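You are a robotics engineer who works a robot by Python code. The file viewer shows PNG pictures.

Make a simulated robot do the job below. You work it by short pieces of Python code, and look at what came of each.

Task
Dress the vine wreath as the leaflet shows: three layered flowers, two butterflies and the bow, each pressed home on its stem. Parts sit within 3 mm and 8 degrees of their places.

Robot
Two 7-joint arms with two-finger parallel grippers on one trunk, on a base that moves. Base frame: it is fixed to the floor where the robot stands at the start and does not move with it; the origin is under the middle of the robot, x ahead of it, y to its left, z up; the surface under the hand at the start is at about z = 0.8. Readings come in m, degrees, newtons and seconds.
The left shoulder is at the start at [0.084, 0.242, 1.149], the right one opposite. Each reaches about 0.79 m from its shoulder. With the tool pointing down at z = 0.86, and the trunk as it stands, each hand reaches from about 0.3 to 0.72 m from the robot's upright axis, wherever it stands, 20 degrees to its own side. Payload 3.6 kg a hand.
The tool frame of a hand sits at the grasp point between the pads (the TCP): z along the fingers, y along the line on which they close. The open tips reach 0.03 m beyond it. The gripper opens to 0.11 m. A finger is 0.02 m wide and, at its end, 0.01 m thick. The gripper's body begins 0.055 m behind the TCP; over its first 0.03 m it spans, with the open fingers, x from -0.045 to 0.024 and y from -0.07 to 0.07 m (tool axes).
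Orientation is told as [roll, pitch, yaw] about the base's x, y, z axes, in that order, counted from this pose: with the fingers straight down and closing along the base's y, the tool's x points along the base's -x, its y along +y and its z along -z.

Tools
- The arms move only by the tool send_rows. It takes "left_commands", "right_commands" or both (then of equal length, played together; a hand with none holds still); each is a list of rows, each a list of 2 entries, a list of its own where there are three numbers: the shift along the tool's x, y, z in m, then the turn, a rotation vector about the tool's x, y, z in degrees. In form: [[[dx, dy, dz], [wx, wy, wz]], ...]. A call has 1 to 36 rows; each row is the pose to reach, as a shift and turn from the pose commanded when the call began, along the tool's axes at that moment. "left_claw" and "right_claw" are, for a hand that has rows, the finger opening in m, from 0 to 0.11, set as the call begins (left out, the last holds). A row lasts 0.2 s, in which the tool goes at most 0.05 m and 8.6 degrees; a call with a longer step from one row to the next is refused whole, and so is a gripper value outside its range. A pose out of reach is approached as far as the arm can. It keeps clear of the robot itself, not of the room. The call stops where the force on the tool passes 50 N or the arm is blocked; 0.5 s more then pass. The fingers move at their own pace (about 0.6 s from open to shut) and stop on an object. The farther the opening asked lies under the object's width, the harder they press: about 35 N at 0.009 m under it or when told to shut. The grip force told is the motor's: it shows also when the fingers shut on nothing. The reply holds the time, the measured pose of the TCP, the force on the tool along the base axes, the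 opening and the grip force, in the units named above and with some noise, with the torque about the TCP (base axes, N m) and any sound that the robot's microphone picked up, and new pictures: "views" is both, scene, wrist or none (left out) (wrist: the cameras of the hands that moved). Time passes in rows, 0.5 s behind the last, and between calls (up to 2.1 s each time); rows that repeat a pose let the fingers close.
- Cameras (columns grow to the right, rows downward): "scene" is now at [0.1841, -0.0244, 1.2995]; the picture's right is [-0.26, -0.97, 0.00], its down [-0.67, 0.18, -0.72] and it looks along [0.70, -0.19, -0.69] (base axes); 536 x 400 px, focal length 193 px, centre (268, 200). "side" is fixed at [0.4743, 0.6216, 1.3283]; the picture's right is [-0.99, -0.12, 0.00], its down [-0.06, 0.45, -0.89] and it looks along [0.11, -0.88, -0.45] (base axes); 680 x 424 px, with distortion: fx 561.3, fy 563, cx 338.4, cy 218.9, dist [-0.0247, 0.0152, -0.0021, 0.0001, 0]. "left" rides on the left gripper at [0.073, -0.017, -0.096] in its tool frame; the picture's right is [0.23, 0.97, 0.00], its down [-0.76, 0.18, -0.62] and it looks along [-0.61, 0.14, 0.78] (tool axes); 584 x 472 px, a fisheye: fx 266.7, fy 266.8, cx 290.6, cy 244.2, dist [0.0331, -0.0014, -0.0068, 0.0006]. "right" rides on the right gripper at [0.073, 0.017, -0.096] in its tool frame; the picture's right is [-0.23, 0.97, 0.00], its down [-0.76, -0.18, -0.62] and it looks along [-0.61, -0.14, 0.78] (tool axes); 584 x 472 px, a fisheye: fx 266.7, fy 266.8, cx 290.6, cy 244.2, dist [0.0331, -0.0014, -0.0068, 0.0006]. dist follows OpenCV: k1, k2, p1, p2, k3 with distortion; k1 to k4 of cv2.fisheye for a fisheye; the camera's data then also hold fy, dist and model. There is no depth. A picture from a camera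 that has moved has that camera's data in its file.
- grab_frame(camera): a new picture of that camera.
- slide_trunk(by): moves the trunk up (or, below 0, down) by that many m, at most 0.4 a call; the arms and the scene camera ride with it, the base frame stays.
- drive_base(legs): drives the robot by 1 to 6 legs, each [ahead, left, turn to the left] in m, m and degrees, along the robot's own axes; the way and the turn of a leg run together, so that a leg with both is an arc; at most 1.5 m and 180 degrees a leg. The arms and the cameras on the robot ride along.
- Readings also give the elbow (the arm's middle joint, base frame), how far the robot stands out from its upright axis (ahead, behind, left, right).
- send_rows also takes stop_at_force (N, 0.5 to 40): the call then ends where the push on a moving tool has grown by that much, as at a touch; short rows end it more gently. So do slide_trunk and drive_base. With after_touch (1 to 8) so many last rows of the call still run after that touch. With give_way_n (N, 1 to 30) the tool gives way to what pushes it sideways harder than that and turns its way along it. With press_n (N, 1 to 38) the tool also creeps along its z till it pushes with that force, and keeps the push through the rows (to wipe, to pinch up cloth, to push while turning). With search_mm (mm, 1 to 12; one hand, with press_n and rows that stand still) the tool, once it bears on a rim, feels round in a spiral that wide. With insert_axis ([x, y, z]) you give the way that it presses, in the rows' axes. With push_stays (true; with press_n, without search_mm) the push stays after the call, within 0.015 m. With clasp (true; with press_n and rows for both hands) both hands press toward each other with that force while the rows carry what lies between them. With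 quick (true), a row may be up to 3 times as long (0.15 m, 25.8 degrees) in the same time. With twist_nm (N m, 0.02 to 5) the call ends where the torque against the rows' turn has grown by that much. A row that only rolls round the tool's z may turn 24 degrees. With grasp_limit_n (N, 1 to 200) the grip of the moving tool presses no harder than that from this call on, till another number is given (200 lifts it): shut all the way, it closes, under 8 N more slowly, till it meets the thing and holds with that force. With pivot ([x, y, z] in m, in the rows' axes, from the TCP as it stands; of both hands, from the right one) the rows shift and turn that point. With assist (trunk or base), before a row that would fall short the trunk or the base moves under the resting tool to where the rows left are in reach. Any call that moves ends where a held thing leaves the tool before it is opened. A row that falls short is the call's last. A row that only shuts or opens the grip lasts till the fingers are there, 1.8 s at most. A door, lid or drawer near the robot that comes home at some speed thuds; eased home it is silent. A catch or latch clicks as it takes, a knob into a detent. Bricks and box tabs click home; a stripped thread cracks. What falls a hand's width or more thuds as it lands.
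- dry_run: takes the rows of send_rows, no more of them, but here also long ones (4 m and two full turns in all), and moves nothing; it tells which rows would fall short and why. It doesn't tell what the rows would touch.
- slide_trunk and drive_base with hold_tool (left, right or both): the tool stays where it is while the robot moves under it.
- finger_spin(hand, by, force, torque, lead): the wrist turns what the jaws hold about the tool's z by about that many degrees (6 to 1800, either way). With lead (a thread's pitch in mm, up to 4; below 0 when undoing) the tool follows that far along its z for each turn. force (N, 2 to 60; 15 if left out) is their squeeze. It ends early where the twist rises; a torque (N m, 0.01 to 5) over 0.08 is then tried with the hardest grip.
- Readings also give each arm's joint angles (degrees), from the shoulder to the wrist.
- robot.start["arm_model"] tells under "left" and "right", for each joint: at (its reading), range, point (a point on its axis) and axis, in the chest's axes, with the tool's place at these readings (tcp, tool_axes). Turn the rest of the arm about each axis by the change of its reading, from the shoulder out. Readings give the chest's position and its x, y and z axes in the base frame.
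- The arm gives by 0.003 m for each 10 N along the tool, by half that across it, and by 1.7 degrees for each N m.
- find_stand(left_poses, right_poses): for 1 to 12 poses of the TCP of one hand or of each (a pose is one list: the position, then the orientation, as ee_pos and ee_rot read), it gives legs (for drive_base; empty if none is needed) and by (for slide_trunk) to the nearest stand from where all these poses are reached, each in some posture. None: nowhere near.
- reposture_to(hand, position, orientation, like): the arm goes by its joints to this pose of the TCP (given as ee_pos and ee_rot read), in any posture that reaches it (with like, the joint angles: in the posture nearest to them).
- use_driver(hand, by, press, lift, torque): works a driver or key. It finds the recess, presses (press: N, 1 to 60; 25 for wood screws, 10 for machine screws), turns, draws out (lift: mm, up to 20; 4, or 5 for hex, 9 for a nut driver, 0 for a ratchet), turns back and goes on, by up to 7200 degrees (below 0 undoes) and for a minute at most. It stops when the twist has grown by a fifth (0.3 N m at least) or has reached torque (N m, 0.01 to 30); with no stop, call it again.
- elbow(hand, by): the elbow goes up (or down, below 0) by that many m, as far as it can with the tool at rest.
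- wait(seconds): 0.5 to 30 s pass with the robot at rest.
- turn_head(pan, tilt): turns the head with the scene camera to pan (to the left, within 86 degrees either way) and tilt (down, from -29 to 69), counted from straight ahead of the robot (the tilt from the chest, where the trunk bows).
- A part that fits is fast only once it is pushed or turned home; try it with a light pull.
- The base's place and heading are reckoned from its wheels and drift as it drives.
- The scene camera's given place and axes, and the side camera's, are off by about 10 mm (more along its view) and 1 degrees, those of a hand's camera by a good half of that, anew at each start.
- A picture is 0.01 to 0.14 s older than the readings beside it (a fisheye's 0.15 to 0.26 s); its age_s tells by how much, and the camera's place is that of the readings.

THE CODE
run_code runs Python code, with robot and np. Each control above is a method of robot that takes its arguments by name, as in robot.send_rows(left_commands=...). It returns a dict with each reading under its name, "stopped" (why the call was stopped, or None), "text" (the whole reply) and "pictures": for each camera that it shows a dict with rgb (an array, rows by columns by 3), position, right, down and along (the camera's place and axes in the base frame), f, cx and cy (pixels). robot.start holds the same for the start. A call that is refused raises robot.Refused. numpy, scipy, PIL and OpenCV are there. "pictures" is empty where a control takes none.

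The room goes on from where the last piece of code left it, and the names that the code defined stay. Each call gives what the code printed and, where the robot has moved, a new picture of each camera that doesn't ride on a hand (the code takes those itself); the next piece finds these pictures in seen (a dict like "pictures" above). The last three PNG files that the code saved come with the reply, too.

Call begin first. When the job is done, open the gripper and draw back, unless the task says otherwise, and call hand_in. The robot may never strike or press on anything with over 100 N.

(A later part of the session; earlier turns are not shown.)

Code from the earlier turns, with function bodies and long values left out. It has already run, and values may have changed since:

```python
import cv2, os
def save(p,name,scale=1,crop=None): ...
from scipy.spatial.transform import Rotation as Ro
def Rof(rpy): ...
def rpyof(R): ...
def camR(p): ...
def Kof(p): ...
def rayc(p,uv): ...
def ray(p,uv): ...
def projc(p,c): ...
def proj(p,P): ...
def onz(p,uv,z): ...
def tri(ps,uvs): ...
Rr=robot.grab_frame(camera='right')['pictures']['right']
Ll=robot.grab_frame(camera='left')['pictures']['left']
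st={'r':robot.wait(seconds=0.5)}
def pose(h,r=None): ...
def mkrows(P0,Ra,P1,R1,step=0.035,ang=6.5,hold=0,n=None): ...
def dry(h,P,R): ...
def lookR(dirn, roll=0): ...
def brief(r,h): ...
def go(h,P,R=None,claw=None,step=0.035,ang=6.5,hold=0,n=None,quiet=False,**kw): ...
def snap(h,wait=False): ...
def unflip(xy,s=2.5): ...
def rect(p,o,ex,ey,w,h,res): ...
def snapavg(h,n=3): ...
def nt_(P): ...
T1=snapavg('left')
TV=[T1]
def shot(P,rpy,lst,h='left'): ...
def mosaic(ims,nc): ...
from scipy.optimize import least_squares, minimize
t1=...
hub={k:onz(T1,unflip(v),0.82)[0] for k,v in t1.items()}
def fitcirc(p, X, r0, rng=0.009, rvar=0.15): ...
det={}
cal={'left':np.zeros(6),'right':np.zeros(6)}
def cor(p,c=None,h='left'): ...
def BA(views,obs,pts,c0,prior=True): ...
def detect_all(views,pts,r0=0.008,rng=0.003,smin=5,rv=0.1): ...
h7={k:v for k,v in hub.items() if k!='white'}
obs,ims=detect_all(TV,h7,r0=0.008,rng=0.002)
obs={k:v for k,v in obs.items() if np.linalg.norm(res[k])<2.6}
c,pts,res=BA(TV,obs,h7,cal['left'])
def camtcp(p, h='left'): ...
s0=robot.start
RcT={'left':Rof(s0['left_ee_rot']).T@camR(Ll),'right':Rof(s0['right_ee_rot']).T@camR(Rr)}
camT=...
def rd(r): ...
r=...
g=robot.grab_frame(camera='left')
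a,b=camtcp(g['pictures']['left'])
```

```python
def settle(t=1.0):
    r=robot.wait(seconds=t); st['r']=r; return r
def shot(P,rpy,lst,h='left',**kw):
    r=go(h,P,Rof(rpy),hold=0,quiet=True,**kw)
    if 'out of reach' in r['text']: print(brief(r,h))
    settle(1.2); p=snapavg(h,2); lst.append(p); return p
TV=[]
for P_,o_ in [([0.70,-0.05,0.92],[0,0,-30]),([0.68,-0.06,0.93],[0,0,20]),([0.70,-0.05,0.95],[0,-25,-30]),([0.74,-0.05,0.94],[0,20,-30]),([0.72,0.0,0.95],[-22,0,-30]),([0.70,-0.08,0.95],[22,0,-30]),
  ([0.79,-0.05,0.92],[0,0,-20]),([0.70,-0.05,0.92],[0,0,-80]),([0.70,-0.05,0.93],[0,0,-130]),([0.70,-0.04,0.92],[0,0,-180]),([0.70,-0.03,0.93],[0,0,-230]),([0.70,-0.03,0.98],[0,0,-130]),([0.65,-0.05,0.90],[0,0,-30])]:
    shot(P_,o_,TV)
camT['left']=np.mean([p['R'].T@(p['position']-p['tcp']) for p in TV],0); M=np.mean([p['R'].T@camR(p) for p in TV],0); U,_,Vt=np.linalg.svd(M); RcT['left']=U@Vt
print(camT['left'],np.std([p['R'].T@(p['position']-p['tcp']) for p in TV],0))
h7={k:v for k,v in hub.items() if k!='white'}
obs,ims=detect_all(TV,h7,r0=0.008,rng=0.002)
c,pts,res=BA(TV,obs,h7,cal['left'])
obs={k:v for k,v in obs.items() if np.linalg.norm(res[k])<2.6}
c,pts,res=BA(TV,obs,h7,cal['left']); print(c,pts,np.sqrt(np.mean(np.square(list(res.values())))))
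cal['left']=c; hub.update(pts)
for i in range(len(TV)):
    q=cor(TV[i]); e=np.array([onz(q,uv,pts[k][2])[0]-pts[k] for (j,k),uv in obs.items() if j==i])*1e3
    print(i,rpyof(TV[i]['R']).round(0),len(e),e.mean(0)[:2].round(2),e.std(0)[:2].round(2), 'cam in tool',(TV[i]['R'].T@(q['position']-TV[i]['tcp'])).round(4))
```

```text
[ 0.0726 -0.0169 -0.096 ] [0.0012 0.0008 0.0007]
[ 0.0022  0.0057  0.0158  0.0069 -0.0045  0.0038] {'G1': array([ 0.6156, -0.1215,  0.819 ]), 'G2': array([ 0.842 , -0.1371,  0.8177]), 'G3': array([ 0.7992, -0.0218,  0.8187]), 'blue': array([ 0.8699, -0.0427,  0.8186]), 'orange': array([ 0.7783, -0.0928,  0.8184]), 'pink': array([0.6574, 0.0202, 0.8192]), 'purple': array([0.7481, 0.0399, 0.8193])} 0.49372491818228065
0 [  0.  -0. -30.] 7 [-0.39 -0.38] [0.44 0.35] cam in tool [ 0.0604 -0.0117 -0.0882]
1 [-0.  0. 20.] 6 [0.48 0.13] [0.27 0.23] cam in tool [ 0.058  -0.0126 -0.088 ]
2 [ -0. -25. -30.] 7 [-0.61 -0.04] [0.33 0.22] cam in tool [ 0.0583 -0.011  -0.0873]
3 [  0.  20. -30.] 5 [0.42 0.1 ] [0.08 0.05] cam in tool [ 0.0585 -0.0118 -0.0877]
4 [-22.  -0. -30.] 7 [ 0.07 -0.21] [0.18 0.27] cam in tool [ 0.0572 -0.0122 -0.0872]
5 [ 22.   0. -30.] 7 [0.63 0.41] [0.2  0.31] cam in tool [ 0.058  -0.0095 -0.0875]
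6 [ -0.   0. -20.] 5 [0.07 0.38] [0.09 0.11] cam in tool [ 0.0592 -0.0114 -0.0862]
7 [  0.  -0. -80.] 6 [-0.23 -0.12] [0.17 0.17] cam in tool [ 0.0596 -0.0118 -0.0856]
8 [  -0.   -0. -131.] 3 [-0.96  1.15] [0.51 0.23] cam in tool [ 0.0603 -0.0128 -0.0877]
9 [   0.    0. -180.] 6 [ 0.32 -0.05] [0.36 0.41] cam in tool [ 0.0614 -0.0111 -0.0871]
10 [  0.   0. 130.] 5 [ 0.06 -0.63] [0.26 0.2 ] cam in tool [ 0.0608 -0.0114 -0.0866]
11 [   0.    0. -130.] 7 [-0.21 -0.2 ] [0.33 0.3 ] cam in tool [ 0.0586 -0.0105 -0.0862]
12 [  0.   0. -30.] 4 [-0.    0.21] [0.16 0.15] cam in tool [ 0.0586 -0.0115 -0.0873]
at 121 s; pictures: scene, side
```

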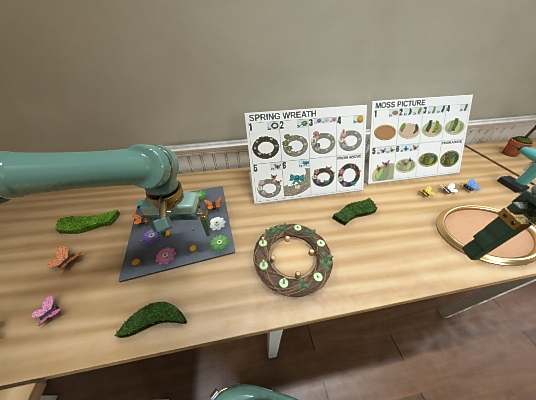

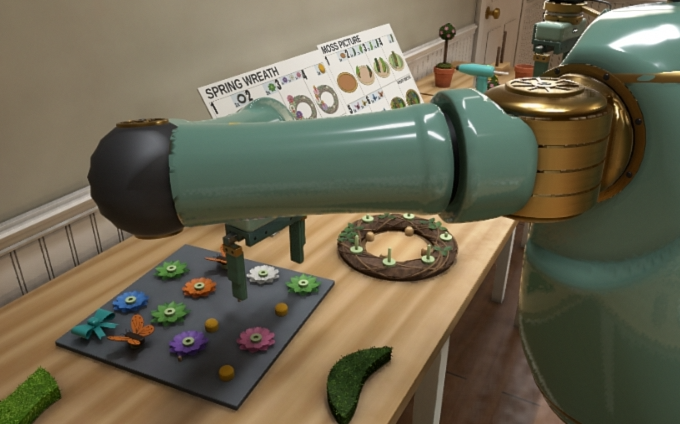

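```python
def fromtcp(p,h='left',mix=1.0):
    q=dict(p); q.pop('raw',None); Rn=p['R']@RcT[h]
    q['position']=mix*(p['tcp']+p['R']@camT[h])+(1-mix)*p['position']; q['right'],q['down'],q['along']=(mix*Rn+(1-mix)*camR(p)).T; return q
for mix in (0,0.5,1.0):
    V2=[fromtcp(p,mix=mix) for p in TV]
    c2,pts2,res2=BA(V2,obs,h7,cal['left']); print(mix,c2,np.sqrt(np.mean(np.square(list(res2.values())))))
for p in TV:
    a,b=camtcp(p); print(p['tcp'],(a-p['tcp']).round(4)*1e3,Ro.from_matrix(b@p['R'].T).as_rotvec(degrees=True).round(2))
```

```text
0 [ 0.0022  0.0057  0.0158  0.0069 -0.0045  0.0038] 0.4937249293388631
0.5 [ 0.0024  0.0037  0.0158  0.0008 -0.0066  0.0062] 0.3579600949424264
1.0 [ 0.0027  0.0019  0.0157 -0.0044 -0.008   0.0077] 0.6090989523421206
[ 0.7002 -0.052   0.9201] [-1.3  0.4  1. ] [ 0.06  0.04 -0.18]
[ 0.6792 -0.0589  0.9292] [ 1.4 -0.8  0.7] [-0.07  0.07 -0.06]
[ 0.7004 -0.0508  0.9505] [ 0.7 -0.   0.4] [-0.07  0.1  -0.03]
[ 0.7403 -0.0496  0.9407] [ 0.6 -0.4  0.3] [ 0.11 -0.03  0.17]
[ 0.7186 -0.      0.9495] [ 1.5 -1.5  0.4] [ 0.02 -0.09  0.03]
[ 0.7011 -0.0806  0.9496] [1.7 0.9 1.1] [-0.03  0.05  0.03]
[ 0.7911 -0.0499  0.9206] [-0.   0.2 -0.9] [ 0.08 -0.04 -0.04]
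[ 0.6995 -0.05    0.9199] [-0.4  0.1 -1.4] [-0.14 -0.04 -0.04]
[ 0.6987 -0.0502  0.9295] [-0.4  1.7  0.7] [-0.03  0.11  0.04]
[ 0.6999 -0.0397  0.9204] [ 2.3 -0.4 -0. ] [-0.02 -0.02 -0.02]
[ 0.7002 -0.0295  0.9303] [ 1.  -1.3 -0.4] [ 0.02  0.04 -0.04]
[ 0.7005 -0.0299  0.9801] [ 0.5 -1.2 -0.9] [-0.08 -0.02  0.05]
[ 0.6502 -0.0503  0.8993] [ 0.2 -0.2  0.1] [0.   0.14 0.06]
at 121 s; pictures: none, as the robot has not moved
```

```python
for i in range(8):
    r=settle(0.5); p=snap('left'); a,b=camtcp(p)
    Y,rr,s,_=fitcirc(cor(TV[-1])|{'rgb':p['rgb']},hub['pink'],0.008,0.002,0.1)
    print(r['clock'],r['left_ee_pos'],r['left_ee_rot'],a,rpyof(b).round(2),p['age_s'],Y*1e3)
```

```text
121.5 [0.6502, -0.0503, 0.8993] [0.2, 0.2, -30.3] [ 0.6505 -0.0505  0.8994] [  0.13   0.32 -30.24] 0.246 [657.407   20.5265 819.2043]
122.0 [0.6501, -0.0504, 0.8993] [0.2, 0.2, -30.3] [ 0.6504 -0.0505  0.8994] [  0.13   0.32 -30.25] 0.254 [657.4499  20.544  819.2043]
122.5 [0.6501, -0.0504, 0.8993] [0.2, 0.2, -30.3] [ 0.6504 -0.0505  0.8994] [  0.13   0.32 -30.25] 0.229 [657.4505  20.5492 819.2043]
123.0 [0.6501, -0.0504, 0.8993] [0.2, 0.2, -30.3] [ 0.6505 -0.0505  0.8994] [  0.13   0.32 -30.25] 0.237 [657.4356  20.5298 819.2043]
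123.5 [0.6501, -0.0504, 0.8993] [0.2, 0.2, -30.3] [ 0.6504 -0.0505  0.8994] [  0.13   0.32 -30.25] 0.246 [657.4484  20.544  819.2043]
124.0 [0.6501, -0.0504, 0.8993] [0.2, 0.2, -30.3] [ 0.6504 -0.0505  0.8994] [  0.13   0.32 -30.25] 0.254 [657.4497  20.5491 819.2043]
124.5 [0.6501, -0.0504, 0.8993] [0.2, 0.2, -30.3] [ 0.6504 -0.0505  0.8994] [  0.13   0.32 -30.25] 0.229 [657.4607  20.5594 819.2043]
125.0 [0.6501, -0.0504, 0.8993] [0.2, 0.2, -30.3] [ 0.6504 -0.0505  0.8994] [  0.13   0.32 -30.25] 0.237 [657.4495  20.5484 819.2043]
at 125 s; pictures: scene, side
```

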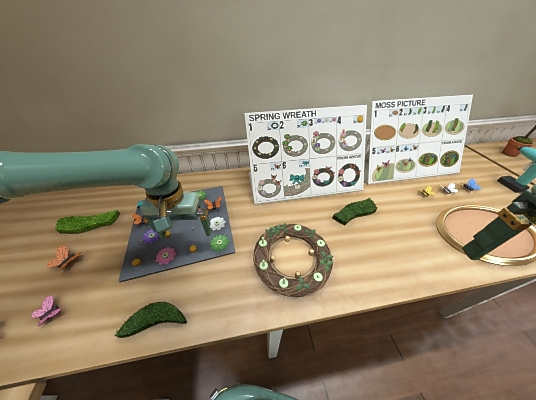

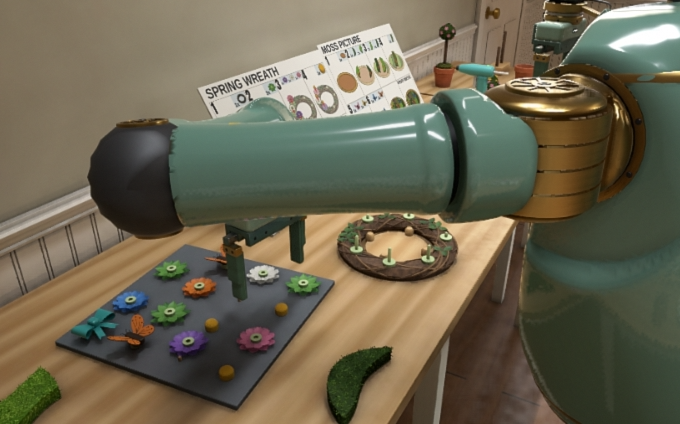

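```python
_cor=cor
def snap(h):
    p=robot.grab_frame(camera=h)['pictures'][h]
    if h in('left','right'):
        p['tcp'],p['R']=pose(h); p['hand']=h
        p['cam0']=dict(p); q=fromtcp(p,h,0.5); p.update(q)
    return p
def cor(p,c=None,h=None): return _cor(p,c,p.get('hand','left'))
camT['left']=np.array([0.073,-0.017,-0.096]); camT['right']=np.array([0.073,0.017,-0.096])
TV0=TV; TV=[fromtcp(p,mix=0.5) for p in TV0]
c,pts,res=BA(TV,obs,h7,cal['left']); print(c,pts,np.sqrt(np.mean(np.square(list(res.values())))))
cal['left']=c; hub.update(pts)
q=cor(TV[0]); print('cam in tool',camT['left']+RcT['left']@c[:3])
print(dry('left',[0.60,-0.05,0.885],Rof([0,-48,-20])))
go('left',[0.60,-0.04,0.95],Rof([0,-48,-20]))
LV=[]; p=shot([0.60,-0.05,0.885],[0,-48,-20],LV,step=0.02); save(p['rgb'][::-1,::-1].copy(),'l.png',2.5); print(cor(p)['position'])
```

```text
[ 0.0025  0.0038  0.016   0.0008 -0.0066  0.0062] {'G1': array([ 0.6149, -0.1208,  0.8185]), 'G2': array([ 0.841 , -0.1368,  0.818 ]), 'G3': array([ 0.7988, -0.0218,  0.8182]), 'blue': array([ 0.8698, -0.0429,  0.818 ]), 'orange': array([ 0.7776, -0.0926,  0.818 ]), 'pink': array([0.6572, 0.0206, 0.8182]), 'purple': array([0.7479, 0.0401, 0.8183])} 0.35797897334310563
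cam in tool [ 0.0609 -0.0117 -0.0859]
every row is in reach
left pos [0.6154, -0.0437, 0.9344] rot [0.6, -33.4, -22.9] F [0.2, 0.2, 0.1] w 0.1099 gf 0.1 | left hand out of reach, approached as far as the arm can: row 6 (row 6: joint 4 at its end (1 is at the shoulder); short by 0.004 m and 2.0 degrees) ; left joints allow a turn about the tool's z of: [320.0, -30.0]
left pos [0.6145, -0.0449, 0.925] rot [0.7, -35.9, -22.6] F [-0.1, -0.2, 0.9] w 0.1099 gf 0.0 | left hand out of reach, approached as far as the arm can: row 1 (row 1: joint 4 at its end (1 is at the shoulder); short by 0.008 m and 3.0 degrees) ; left joints allow a turn about the tool's z of: [330.0, -20.0]
[ 0.5171 -0.0192  0.9593]
at 128 s; pictures: scene, side, l.png
```

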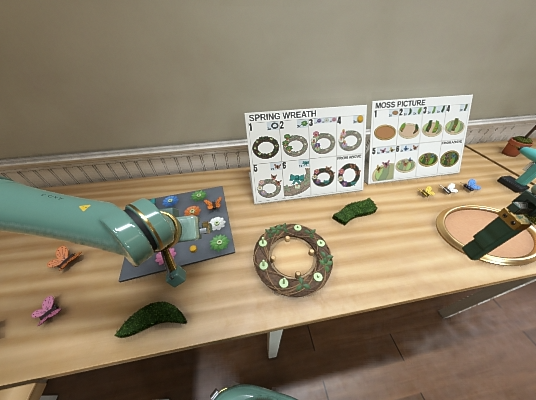

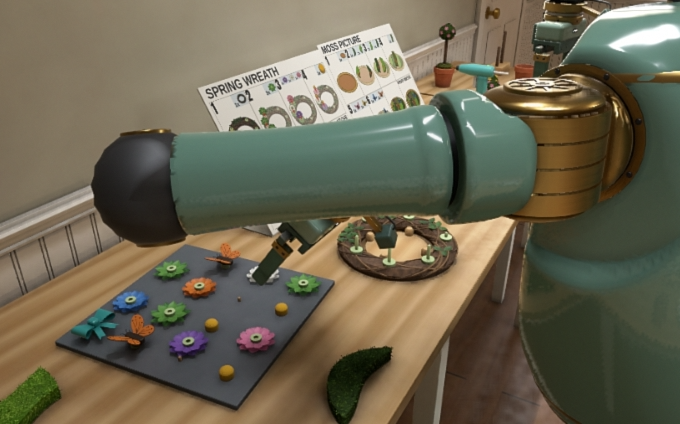

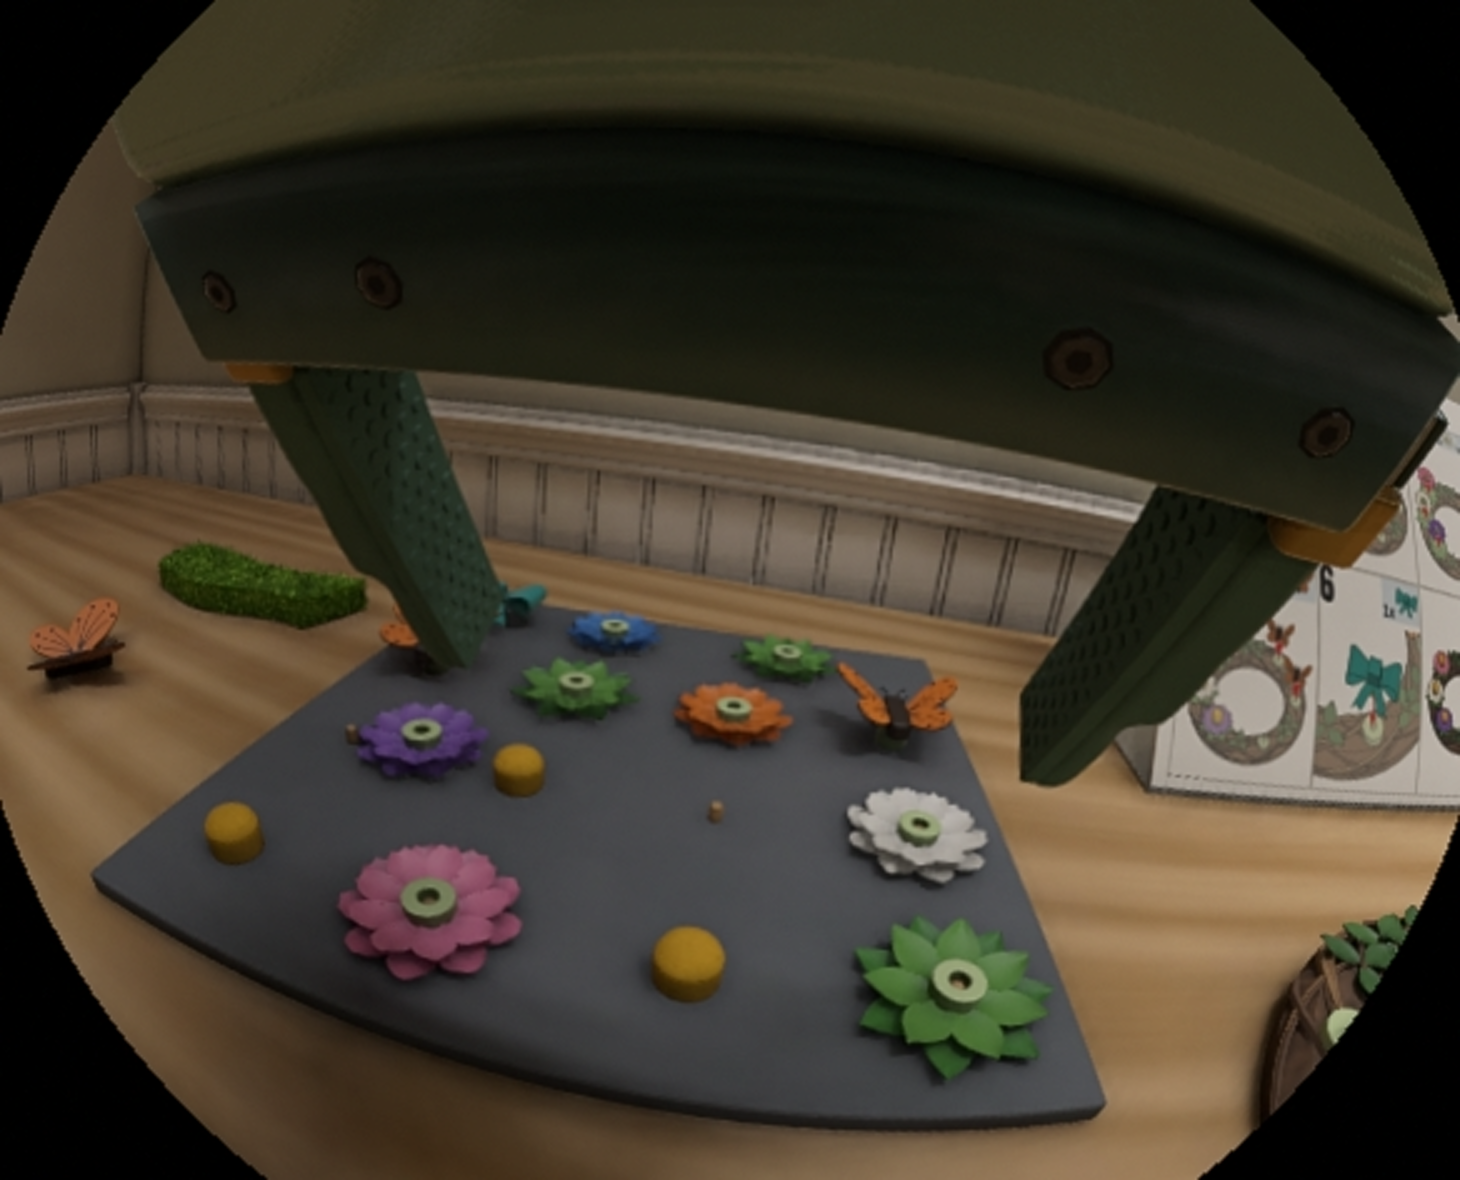

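```python
go('left',[0.74,-0.10,0.94],Rof([0,-45,-25]))
p=shot([0.745,-0.12,0.895],[0,-50,-30],LV,step=0.02); save(p['rgb'][::-1,::-1].copy(),'l.png',2.5); print(cor(p)['position'],brief(st['r'],'left'))
go('left',[0.76,-0.06,0.93],Rof([0,-45,-10]))
p=shot([0.80,0.0,0.905],[0,-42,10],LV,step=0.02); save(p['rgb'][::-1,::-1].copy(),'l2.png',2.5); print(cor(p)['position'],brief(st['r'],'left'))
```

```text
left pos [0.7391, -0.1017, 0.9417] rot [0.7, -45.2, -25.6] F [-0.3, -0.1, -0.6] w 0.1099 gf 0.1 | left joints allow a turn about the tool's z of: [300.0, -60.0]
[ 0.648  -0.0784  0.9033] left pos [0.7434, -0.1212, 0.8937] rot [-0.4, -49.8, -29.8] F [0.09, -0.11, 0.0] w 0.1099 gf 0.1
left pos [0.7612, -0.058, 0.9325] rot [-0.2, -45.3, -10.1] F [0.5, 0.2, -0.3] w 0.1099 gf 0.0 | left joints allow a turn about the tool's z of: [310.0, -40.0]
[ 0.7026 -0.0307  0.9278] left pos [0.8013, -0.0011, 0.9036] rot [0.2, -41.7, 9.8] F [-0.11, 0.08, -0.01] w 0.1099 gf 0.2
at 136 s; pictures: scene, side, l.png, l2.png
```

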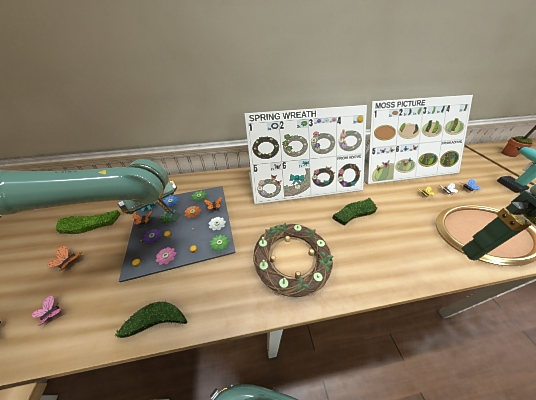

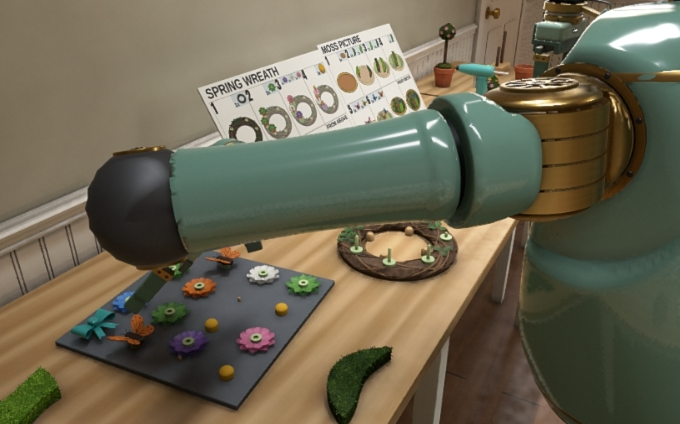

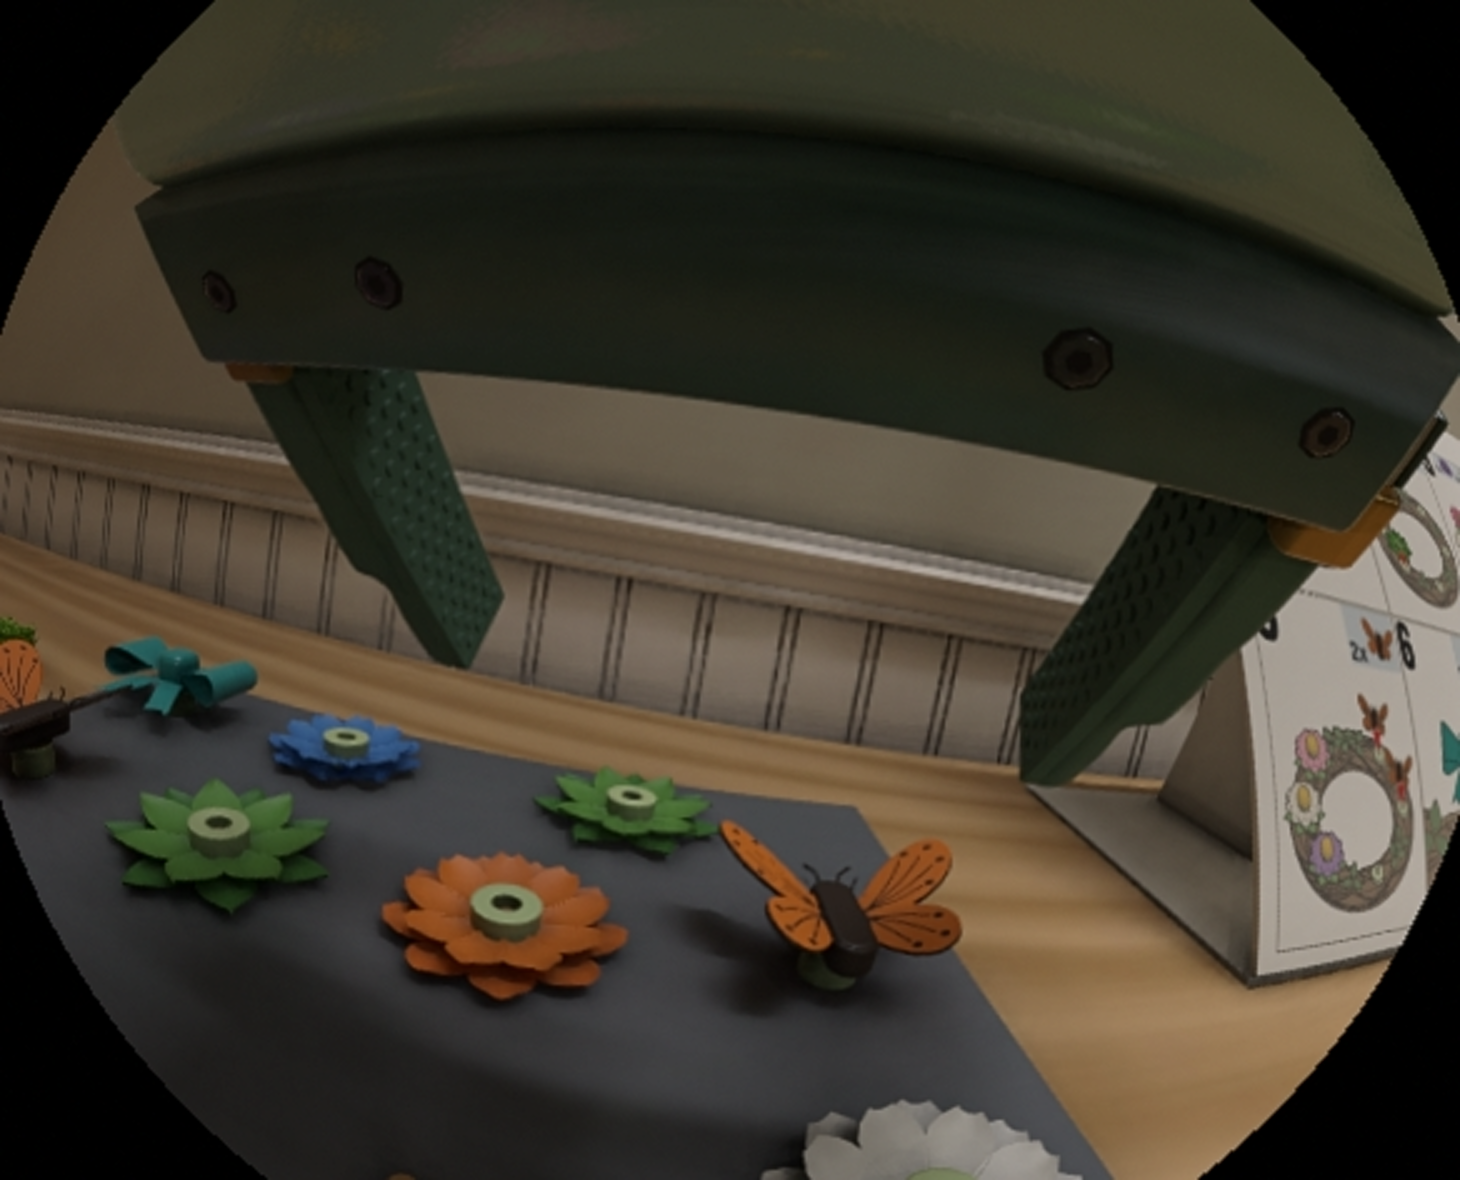

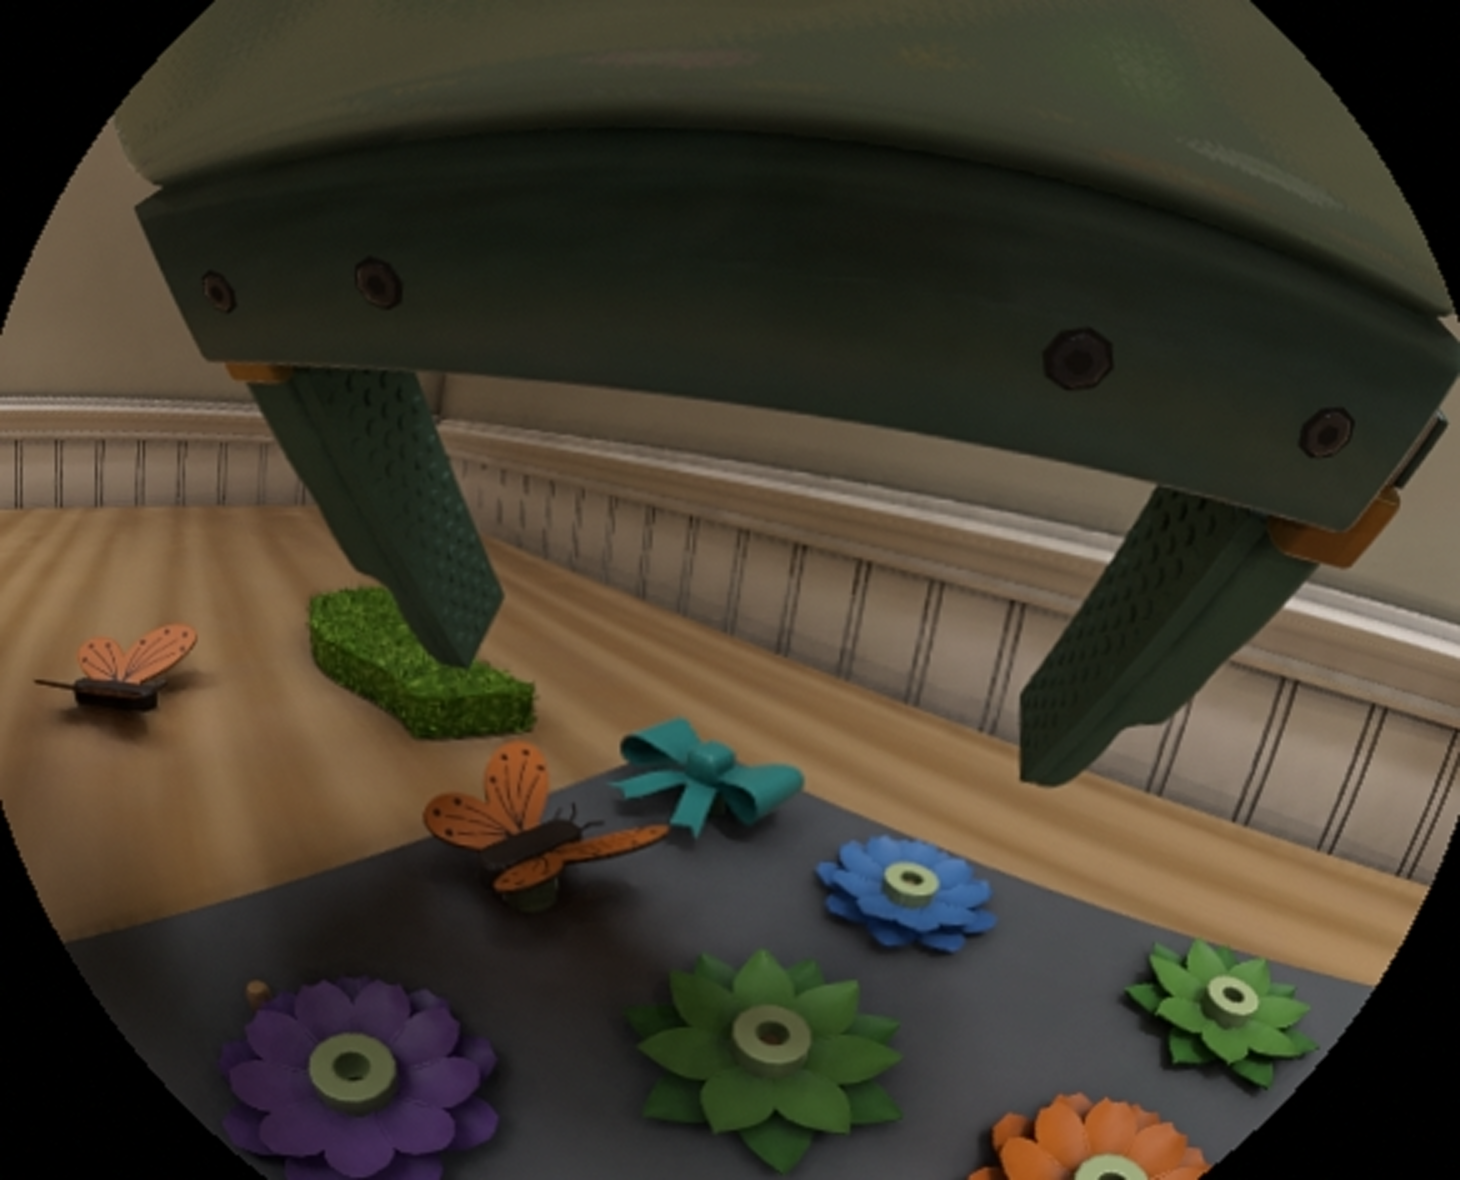

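```python
def camdown(X,yaw,z,off=0.0):
    # TCP position that puts the corrected camera over X (off: shift toward the fingers)
    R=Rof([0,0,yaw]); cT=camT['left']+RcT['left']@cal['left'][:3]
    P=np.array([X[0],X[1],z])-R@np.array([cT[0]-off,cT[1],0]); return P
go('left',[0.80,0.0,0.93],Rof([0,0,-15]))
DV={}
for k,X in [('G3',hub['G3']),('B2',[0.826,0.04]),('bow',[0.894,0.028]),('B1',[0.76,-0.17])]:
    l=[]; DV[k]=shot(camdown(X,-15,0.895,0.025),[0,0,-15],l); print(brief(st['r'],'left'))
def grid(im,w,step=0.01,res=None):
    im=im.copy(); N=im.shape[0]; res=w/N
    for t in np.arange(-int(w/2/step),int(w/2/step)+1)*step:
        a=int(round(N/2+t/res-.5)); col=(255,255,0) if abs(t)<1e-9 else (255,255,255)
        for b in np.arange(-int(w/2/step),int(w/2/step)+1)*step:
            cv2.circle(im,(a,int(round(N/2+b/res-.5))),2 if (abs(t)<1e-9 or abs(b)<1e-9) else 1,(255,255,0) if (abs(t)<1e-9 or abs(b)<1e-9) else (255,255,255),-1)
    return im
def top(p,X,w=0.09,res=0.00015,yaw=-15,g=True,gain=1.0):
    a=np.radians(yaw); up=np.array([np.cos(a),np.sin(a),0]); rt=np.array([np.sin(a),-np.cos(a),0])
    im=rect(cor(p),X,rt,up,w,w,res)
    if gain!=1: im=np.clip(im*gain,0,255).astype(np.uint8)
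    return grid(im,w) if g else im
save(mosaic([top(DV['G3'],[*hub['G3'][:2],0.814],gain=1.4),top(DV['B2'],[0.826,0.04,0.825],gain=1.4),top(DV['bow'],[0.894,0.028,0.825],gain=1.4),top(DV['B1'],[0.76,-0.17,0.825],gain=1.4)],2),'l.png')
```

```text
left pos [0.7991, 0.0005, 0.9306] rot [-0.4, -0.1, -15.0] F [-0.2, -0.2, 0.1] w 0.1099 gf 0.1 | left joints allow a turn about the tool's z of: [260.0, -90.0]
left pos [0.8354, -0.02, 0.8938] rot [0.6, -0.1, -14.6] F [-0.3, -0.15, 0.28] w 0.1099 gf 0.0
left pos [0.866, 0.043, 0.8938] rot [0.0, 0.1, -15.1] F [-0.18, 0.14, -0.44] w 0.1099 gf 0.0
left pos [0.9299, 0.0294, 0.8946] rot [-0.1, 0.1, -15.1] F [0.02, -0.01, -0.04] w 0.1099 gf 0.0
left pos [0.7999, -0.1671, 0.8957] rot [-0.1, 0.1, -15.1] F [-0.14, 0.05, -0.04] w 0.1099 gf 0.1
at 147 s; pictures: scene, side, l.png
```

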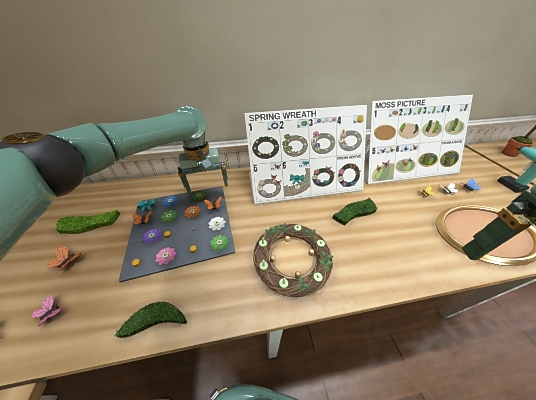

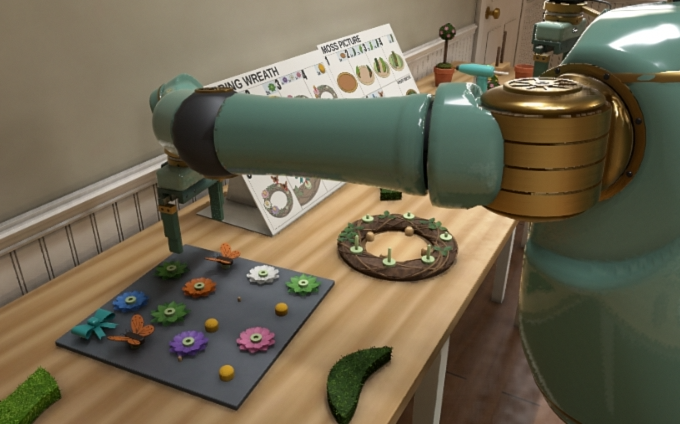

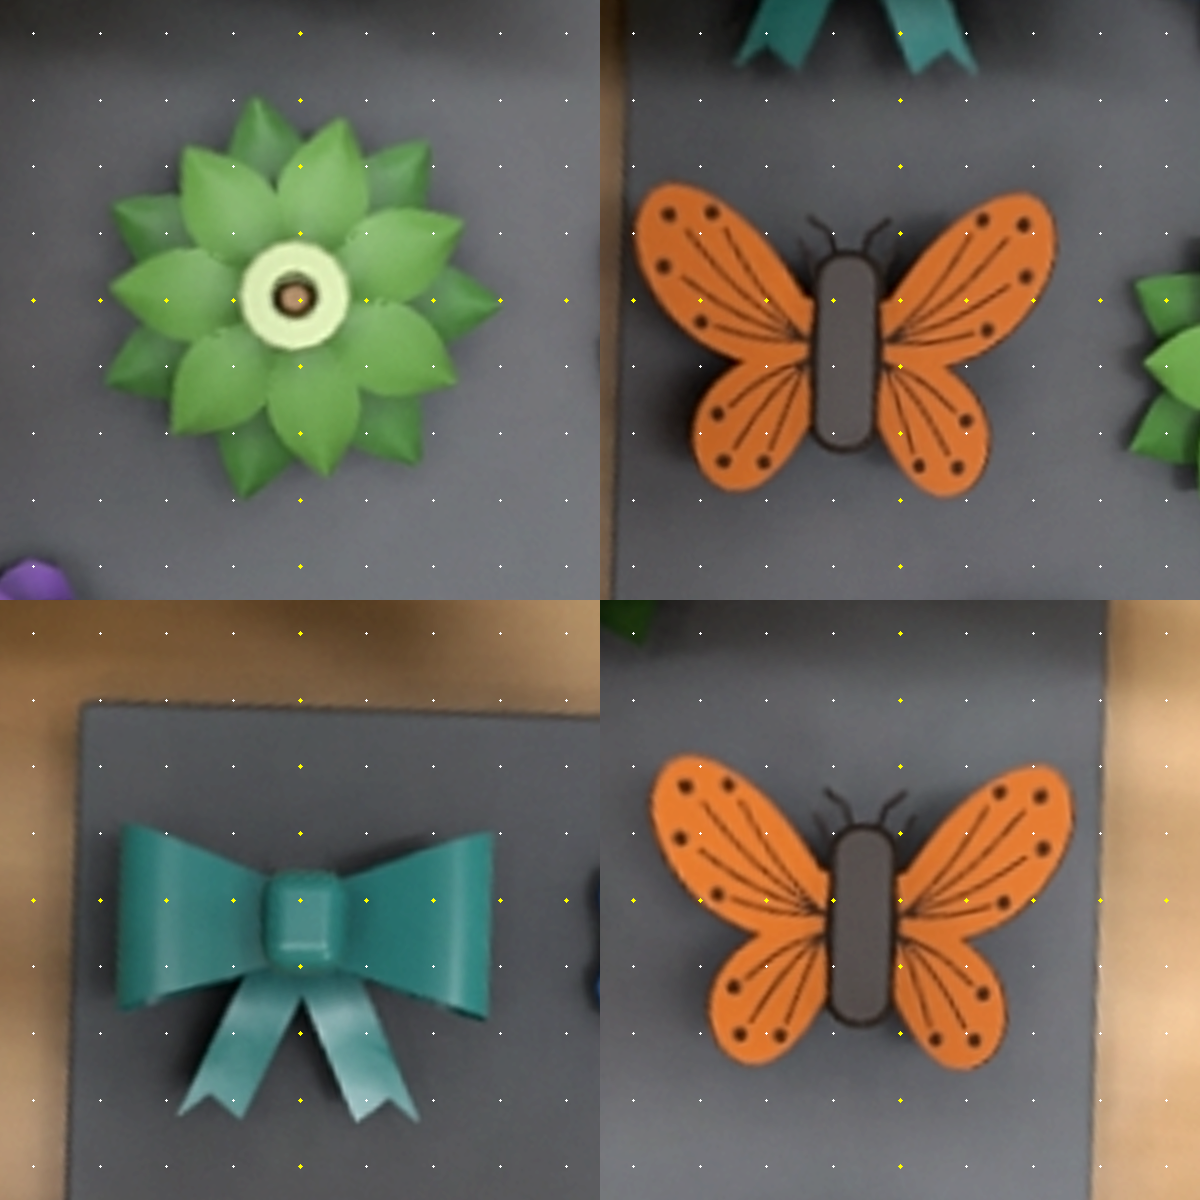

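```python
go('left',[0.70,-0.10,0.95],Rof([0,0,-20]))
WV=[]
wc=np.array([0.463,-0.272])
for yaw,z,off in [(-30,0.95,0.04),(10,0.93,0.06),(-80,0.94,0.05),(-140,0.94,0.05),(-200,0.95,0.05)]:
    shot(camdown(wc,yaw,z,off),[0,0,yaw],WV); print(brief(st['r'],'left'),st['r']['left_joint angles'])
save(mosaic([p['rgb'][::-1,::-1] for p in WV],3),'l.png',1)
save(top(WV[0],[*wc,0.83],w=0.26,res=0.00022,yaw=-24,g=False),'l2.png')
```

```text
left pos [0.6992, -0.1011, 0.9507] rot [-0.1, -0.3, -20.1] F [-0.5, 0.1, 0.7] w 0.1099 gf 0.0 | left joints allow a turn about the tool's z of: [300.0, -90.0]
left pos [0.486, -0.2734, 0.9488] rot [0.3, 0.1, -29.7] F [-0.11, 0.04, 0.0] w 0.1099 gf 0.1 [104.2, 14.2, -99.8, 91.9, 124.1, -97.8, 122.2]
left pos [0.4625, -0.2611, 0.931] rot [0.0, 0.2, 9.9] F [-0.22, -0.07, -0.11] w 0.1099 gf 0.1 [108.6, 12.5, -108.0, 96.7, 122.6, -86.9, 162.2]
left pos [0.4763, -0.2796, 0.9396] rot [-0.1, 0.1, -80.0] F [0.12, -0.01, -0.47] w 0.1099 gf 0.0 [97.3, 12.9, -92.9, 90.7, 120.8, -104.8, 76.0]
left pos [0.4609, -0.2892, 0.9405] rot [0.4, -0.1, -139.8] F [-0.05, -0.03, 0.04] w 0.1099 gf 0.1 [90.3, 10.2, -84.0, 89.7, 118.6, -115.4, 22.4]
left pos [0.4496, -0.2798, 0.9489] rot [-0.1, 0.0, 160.0] F [-0.13, 0.04, 0.11] w 0.1099 gf 0.1 [84.5, 9.4, -76.0, 93.0, 120.7, -127.4, -29.3]
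at 166 s; pictures: scene, side, l.png, l2.png
```

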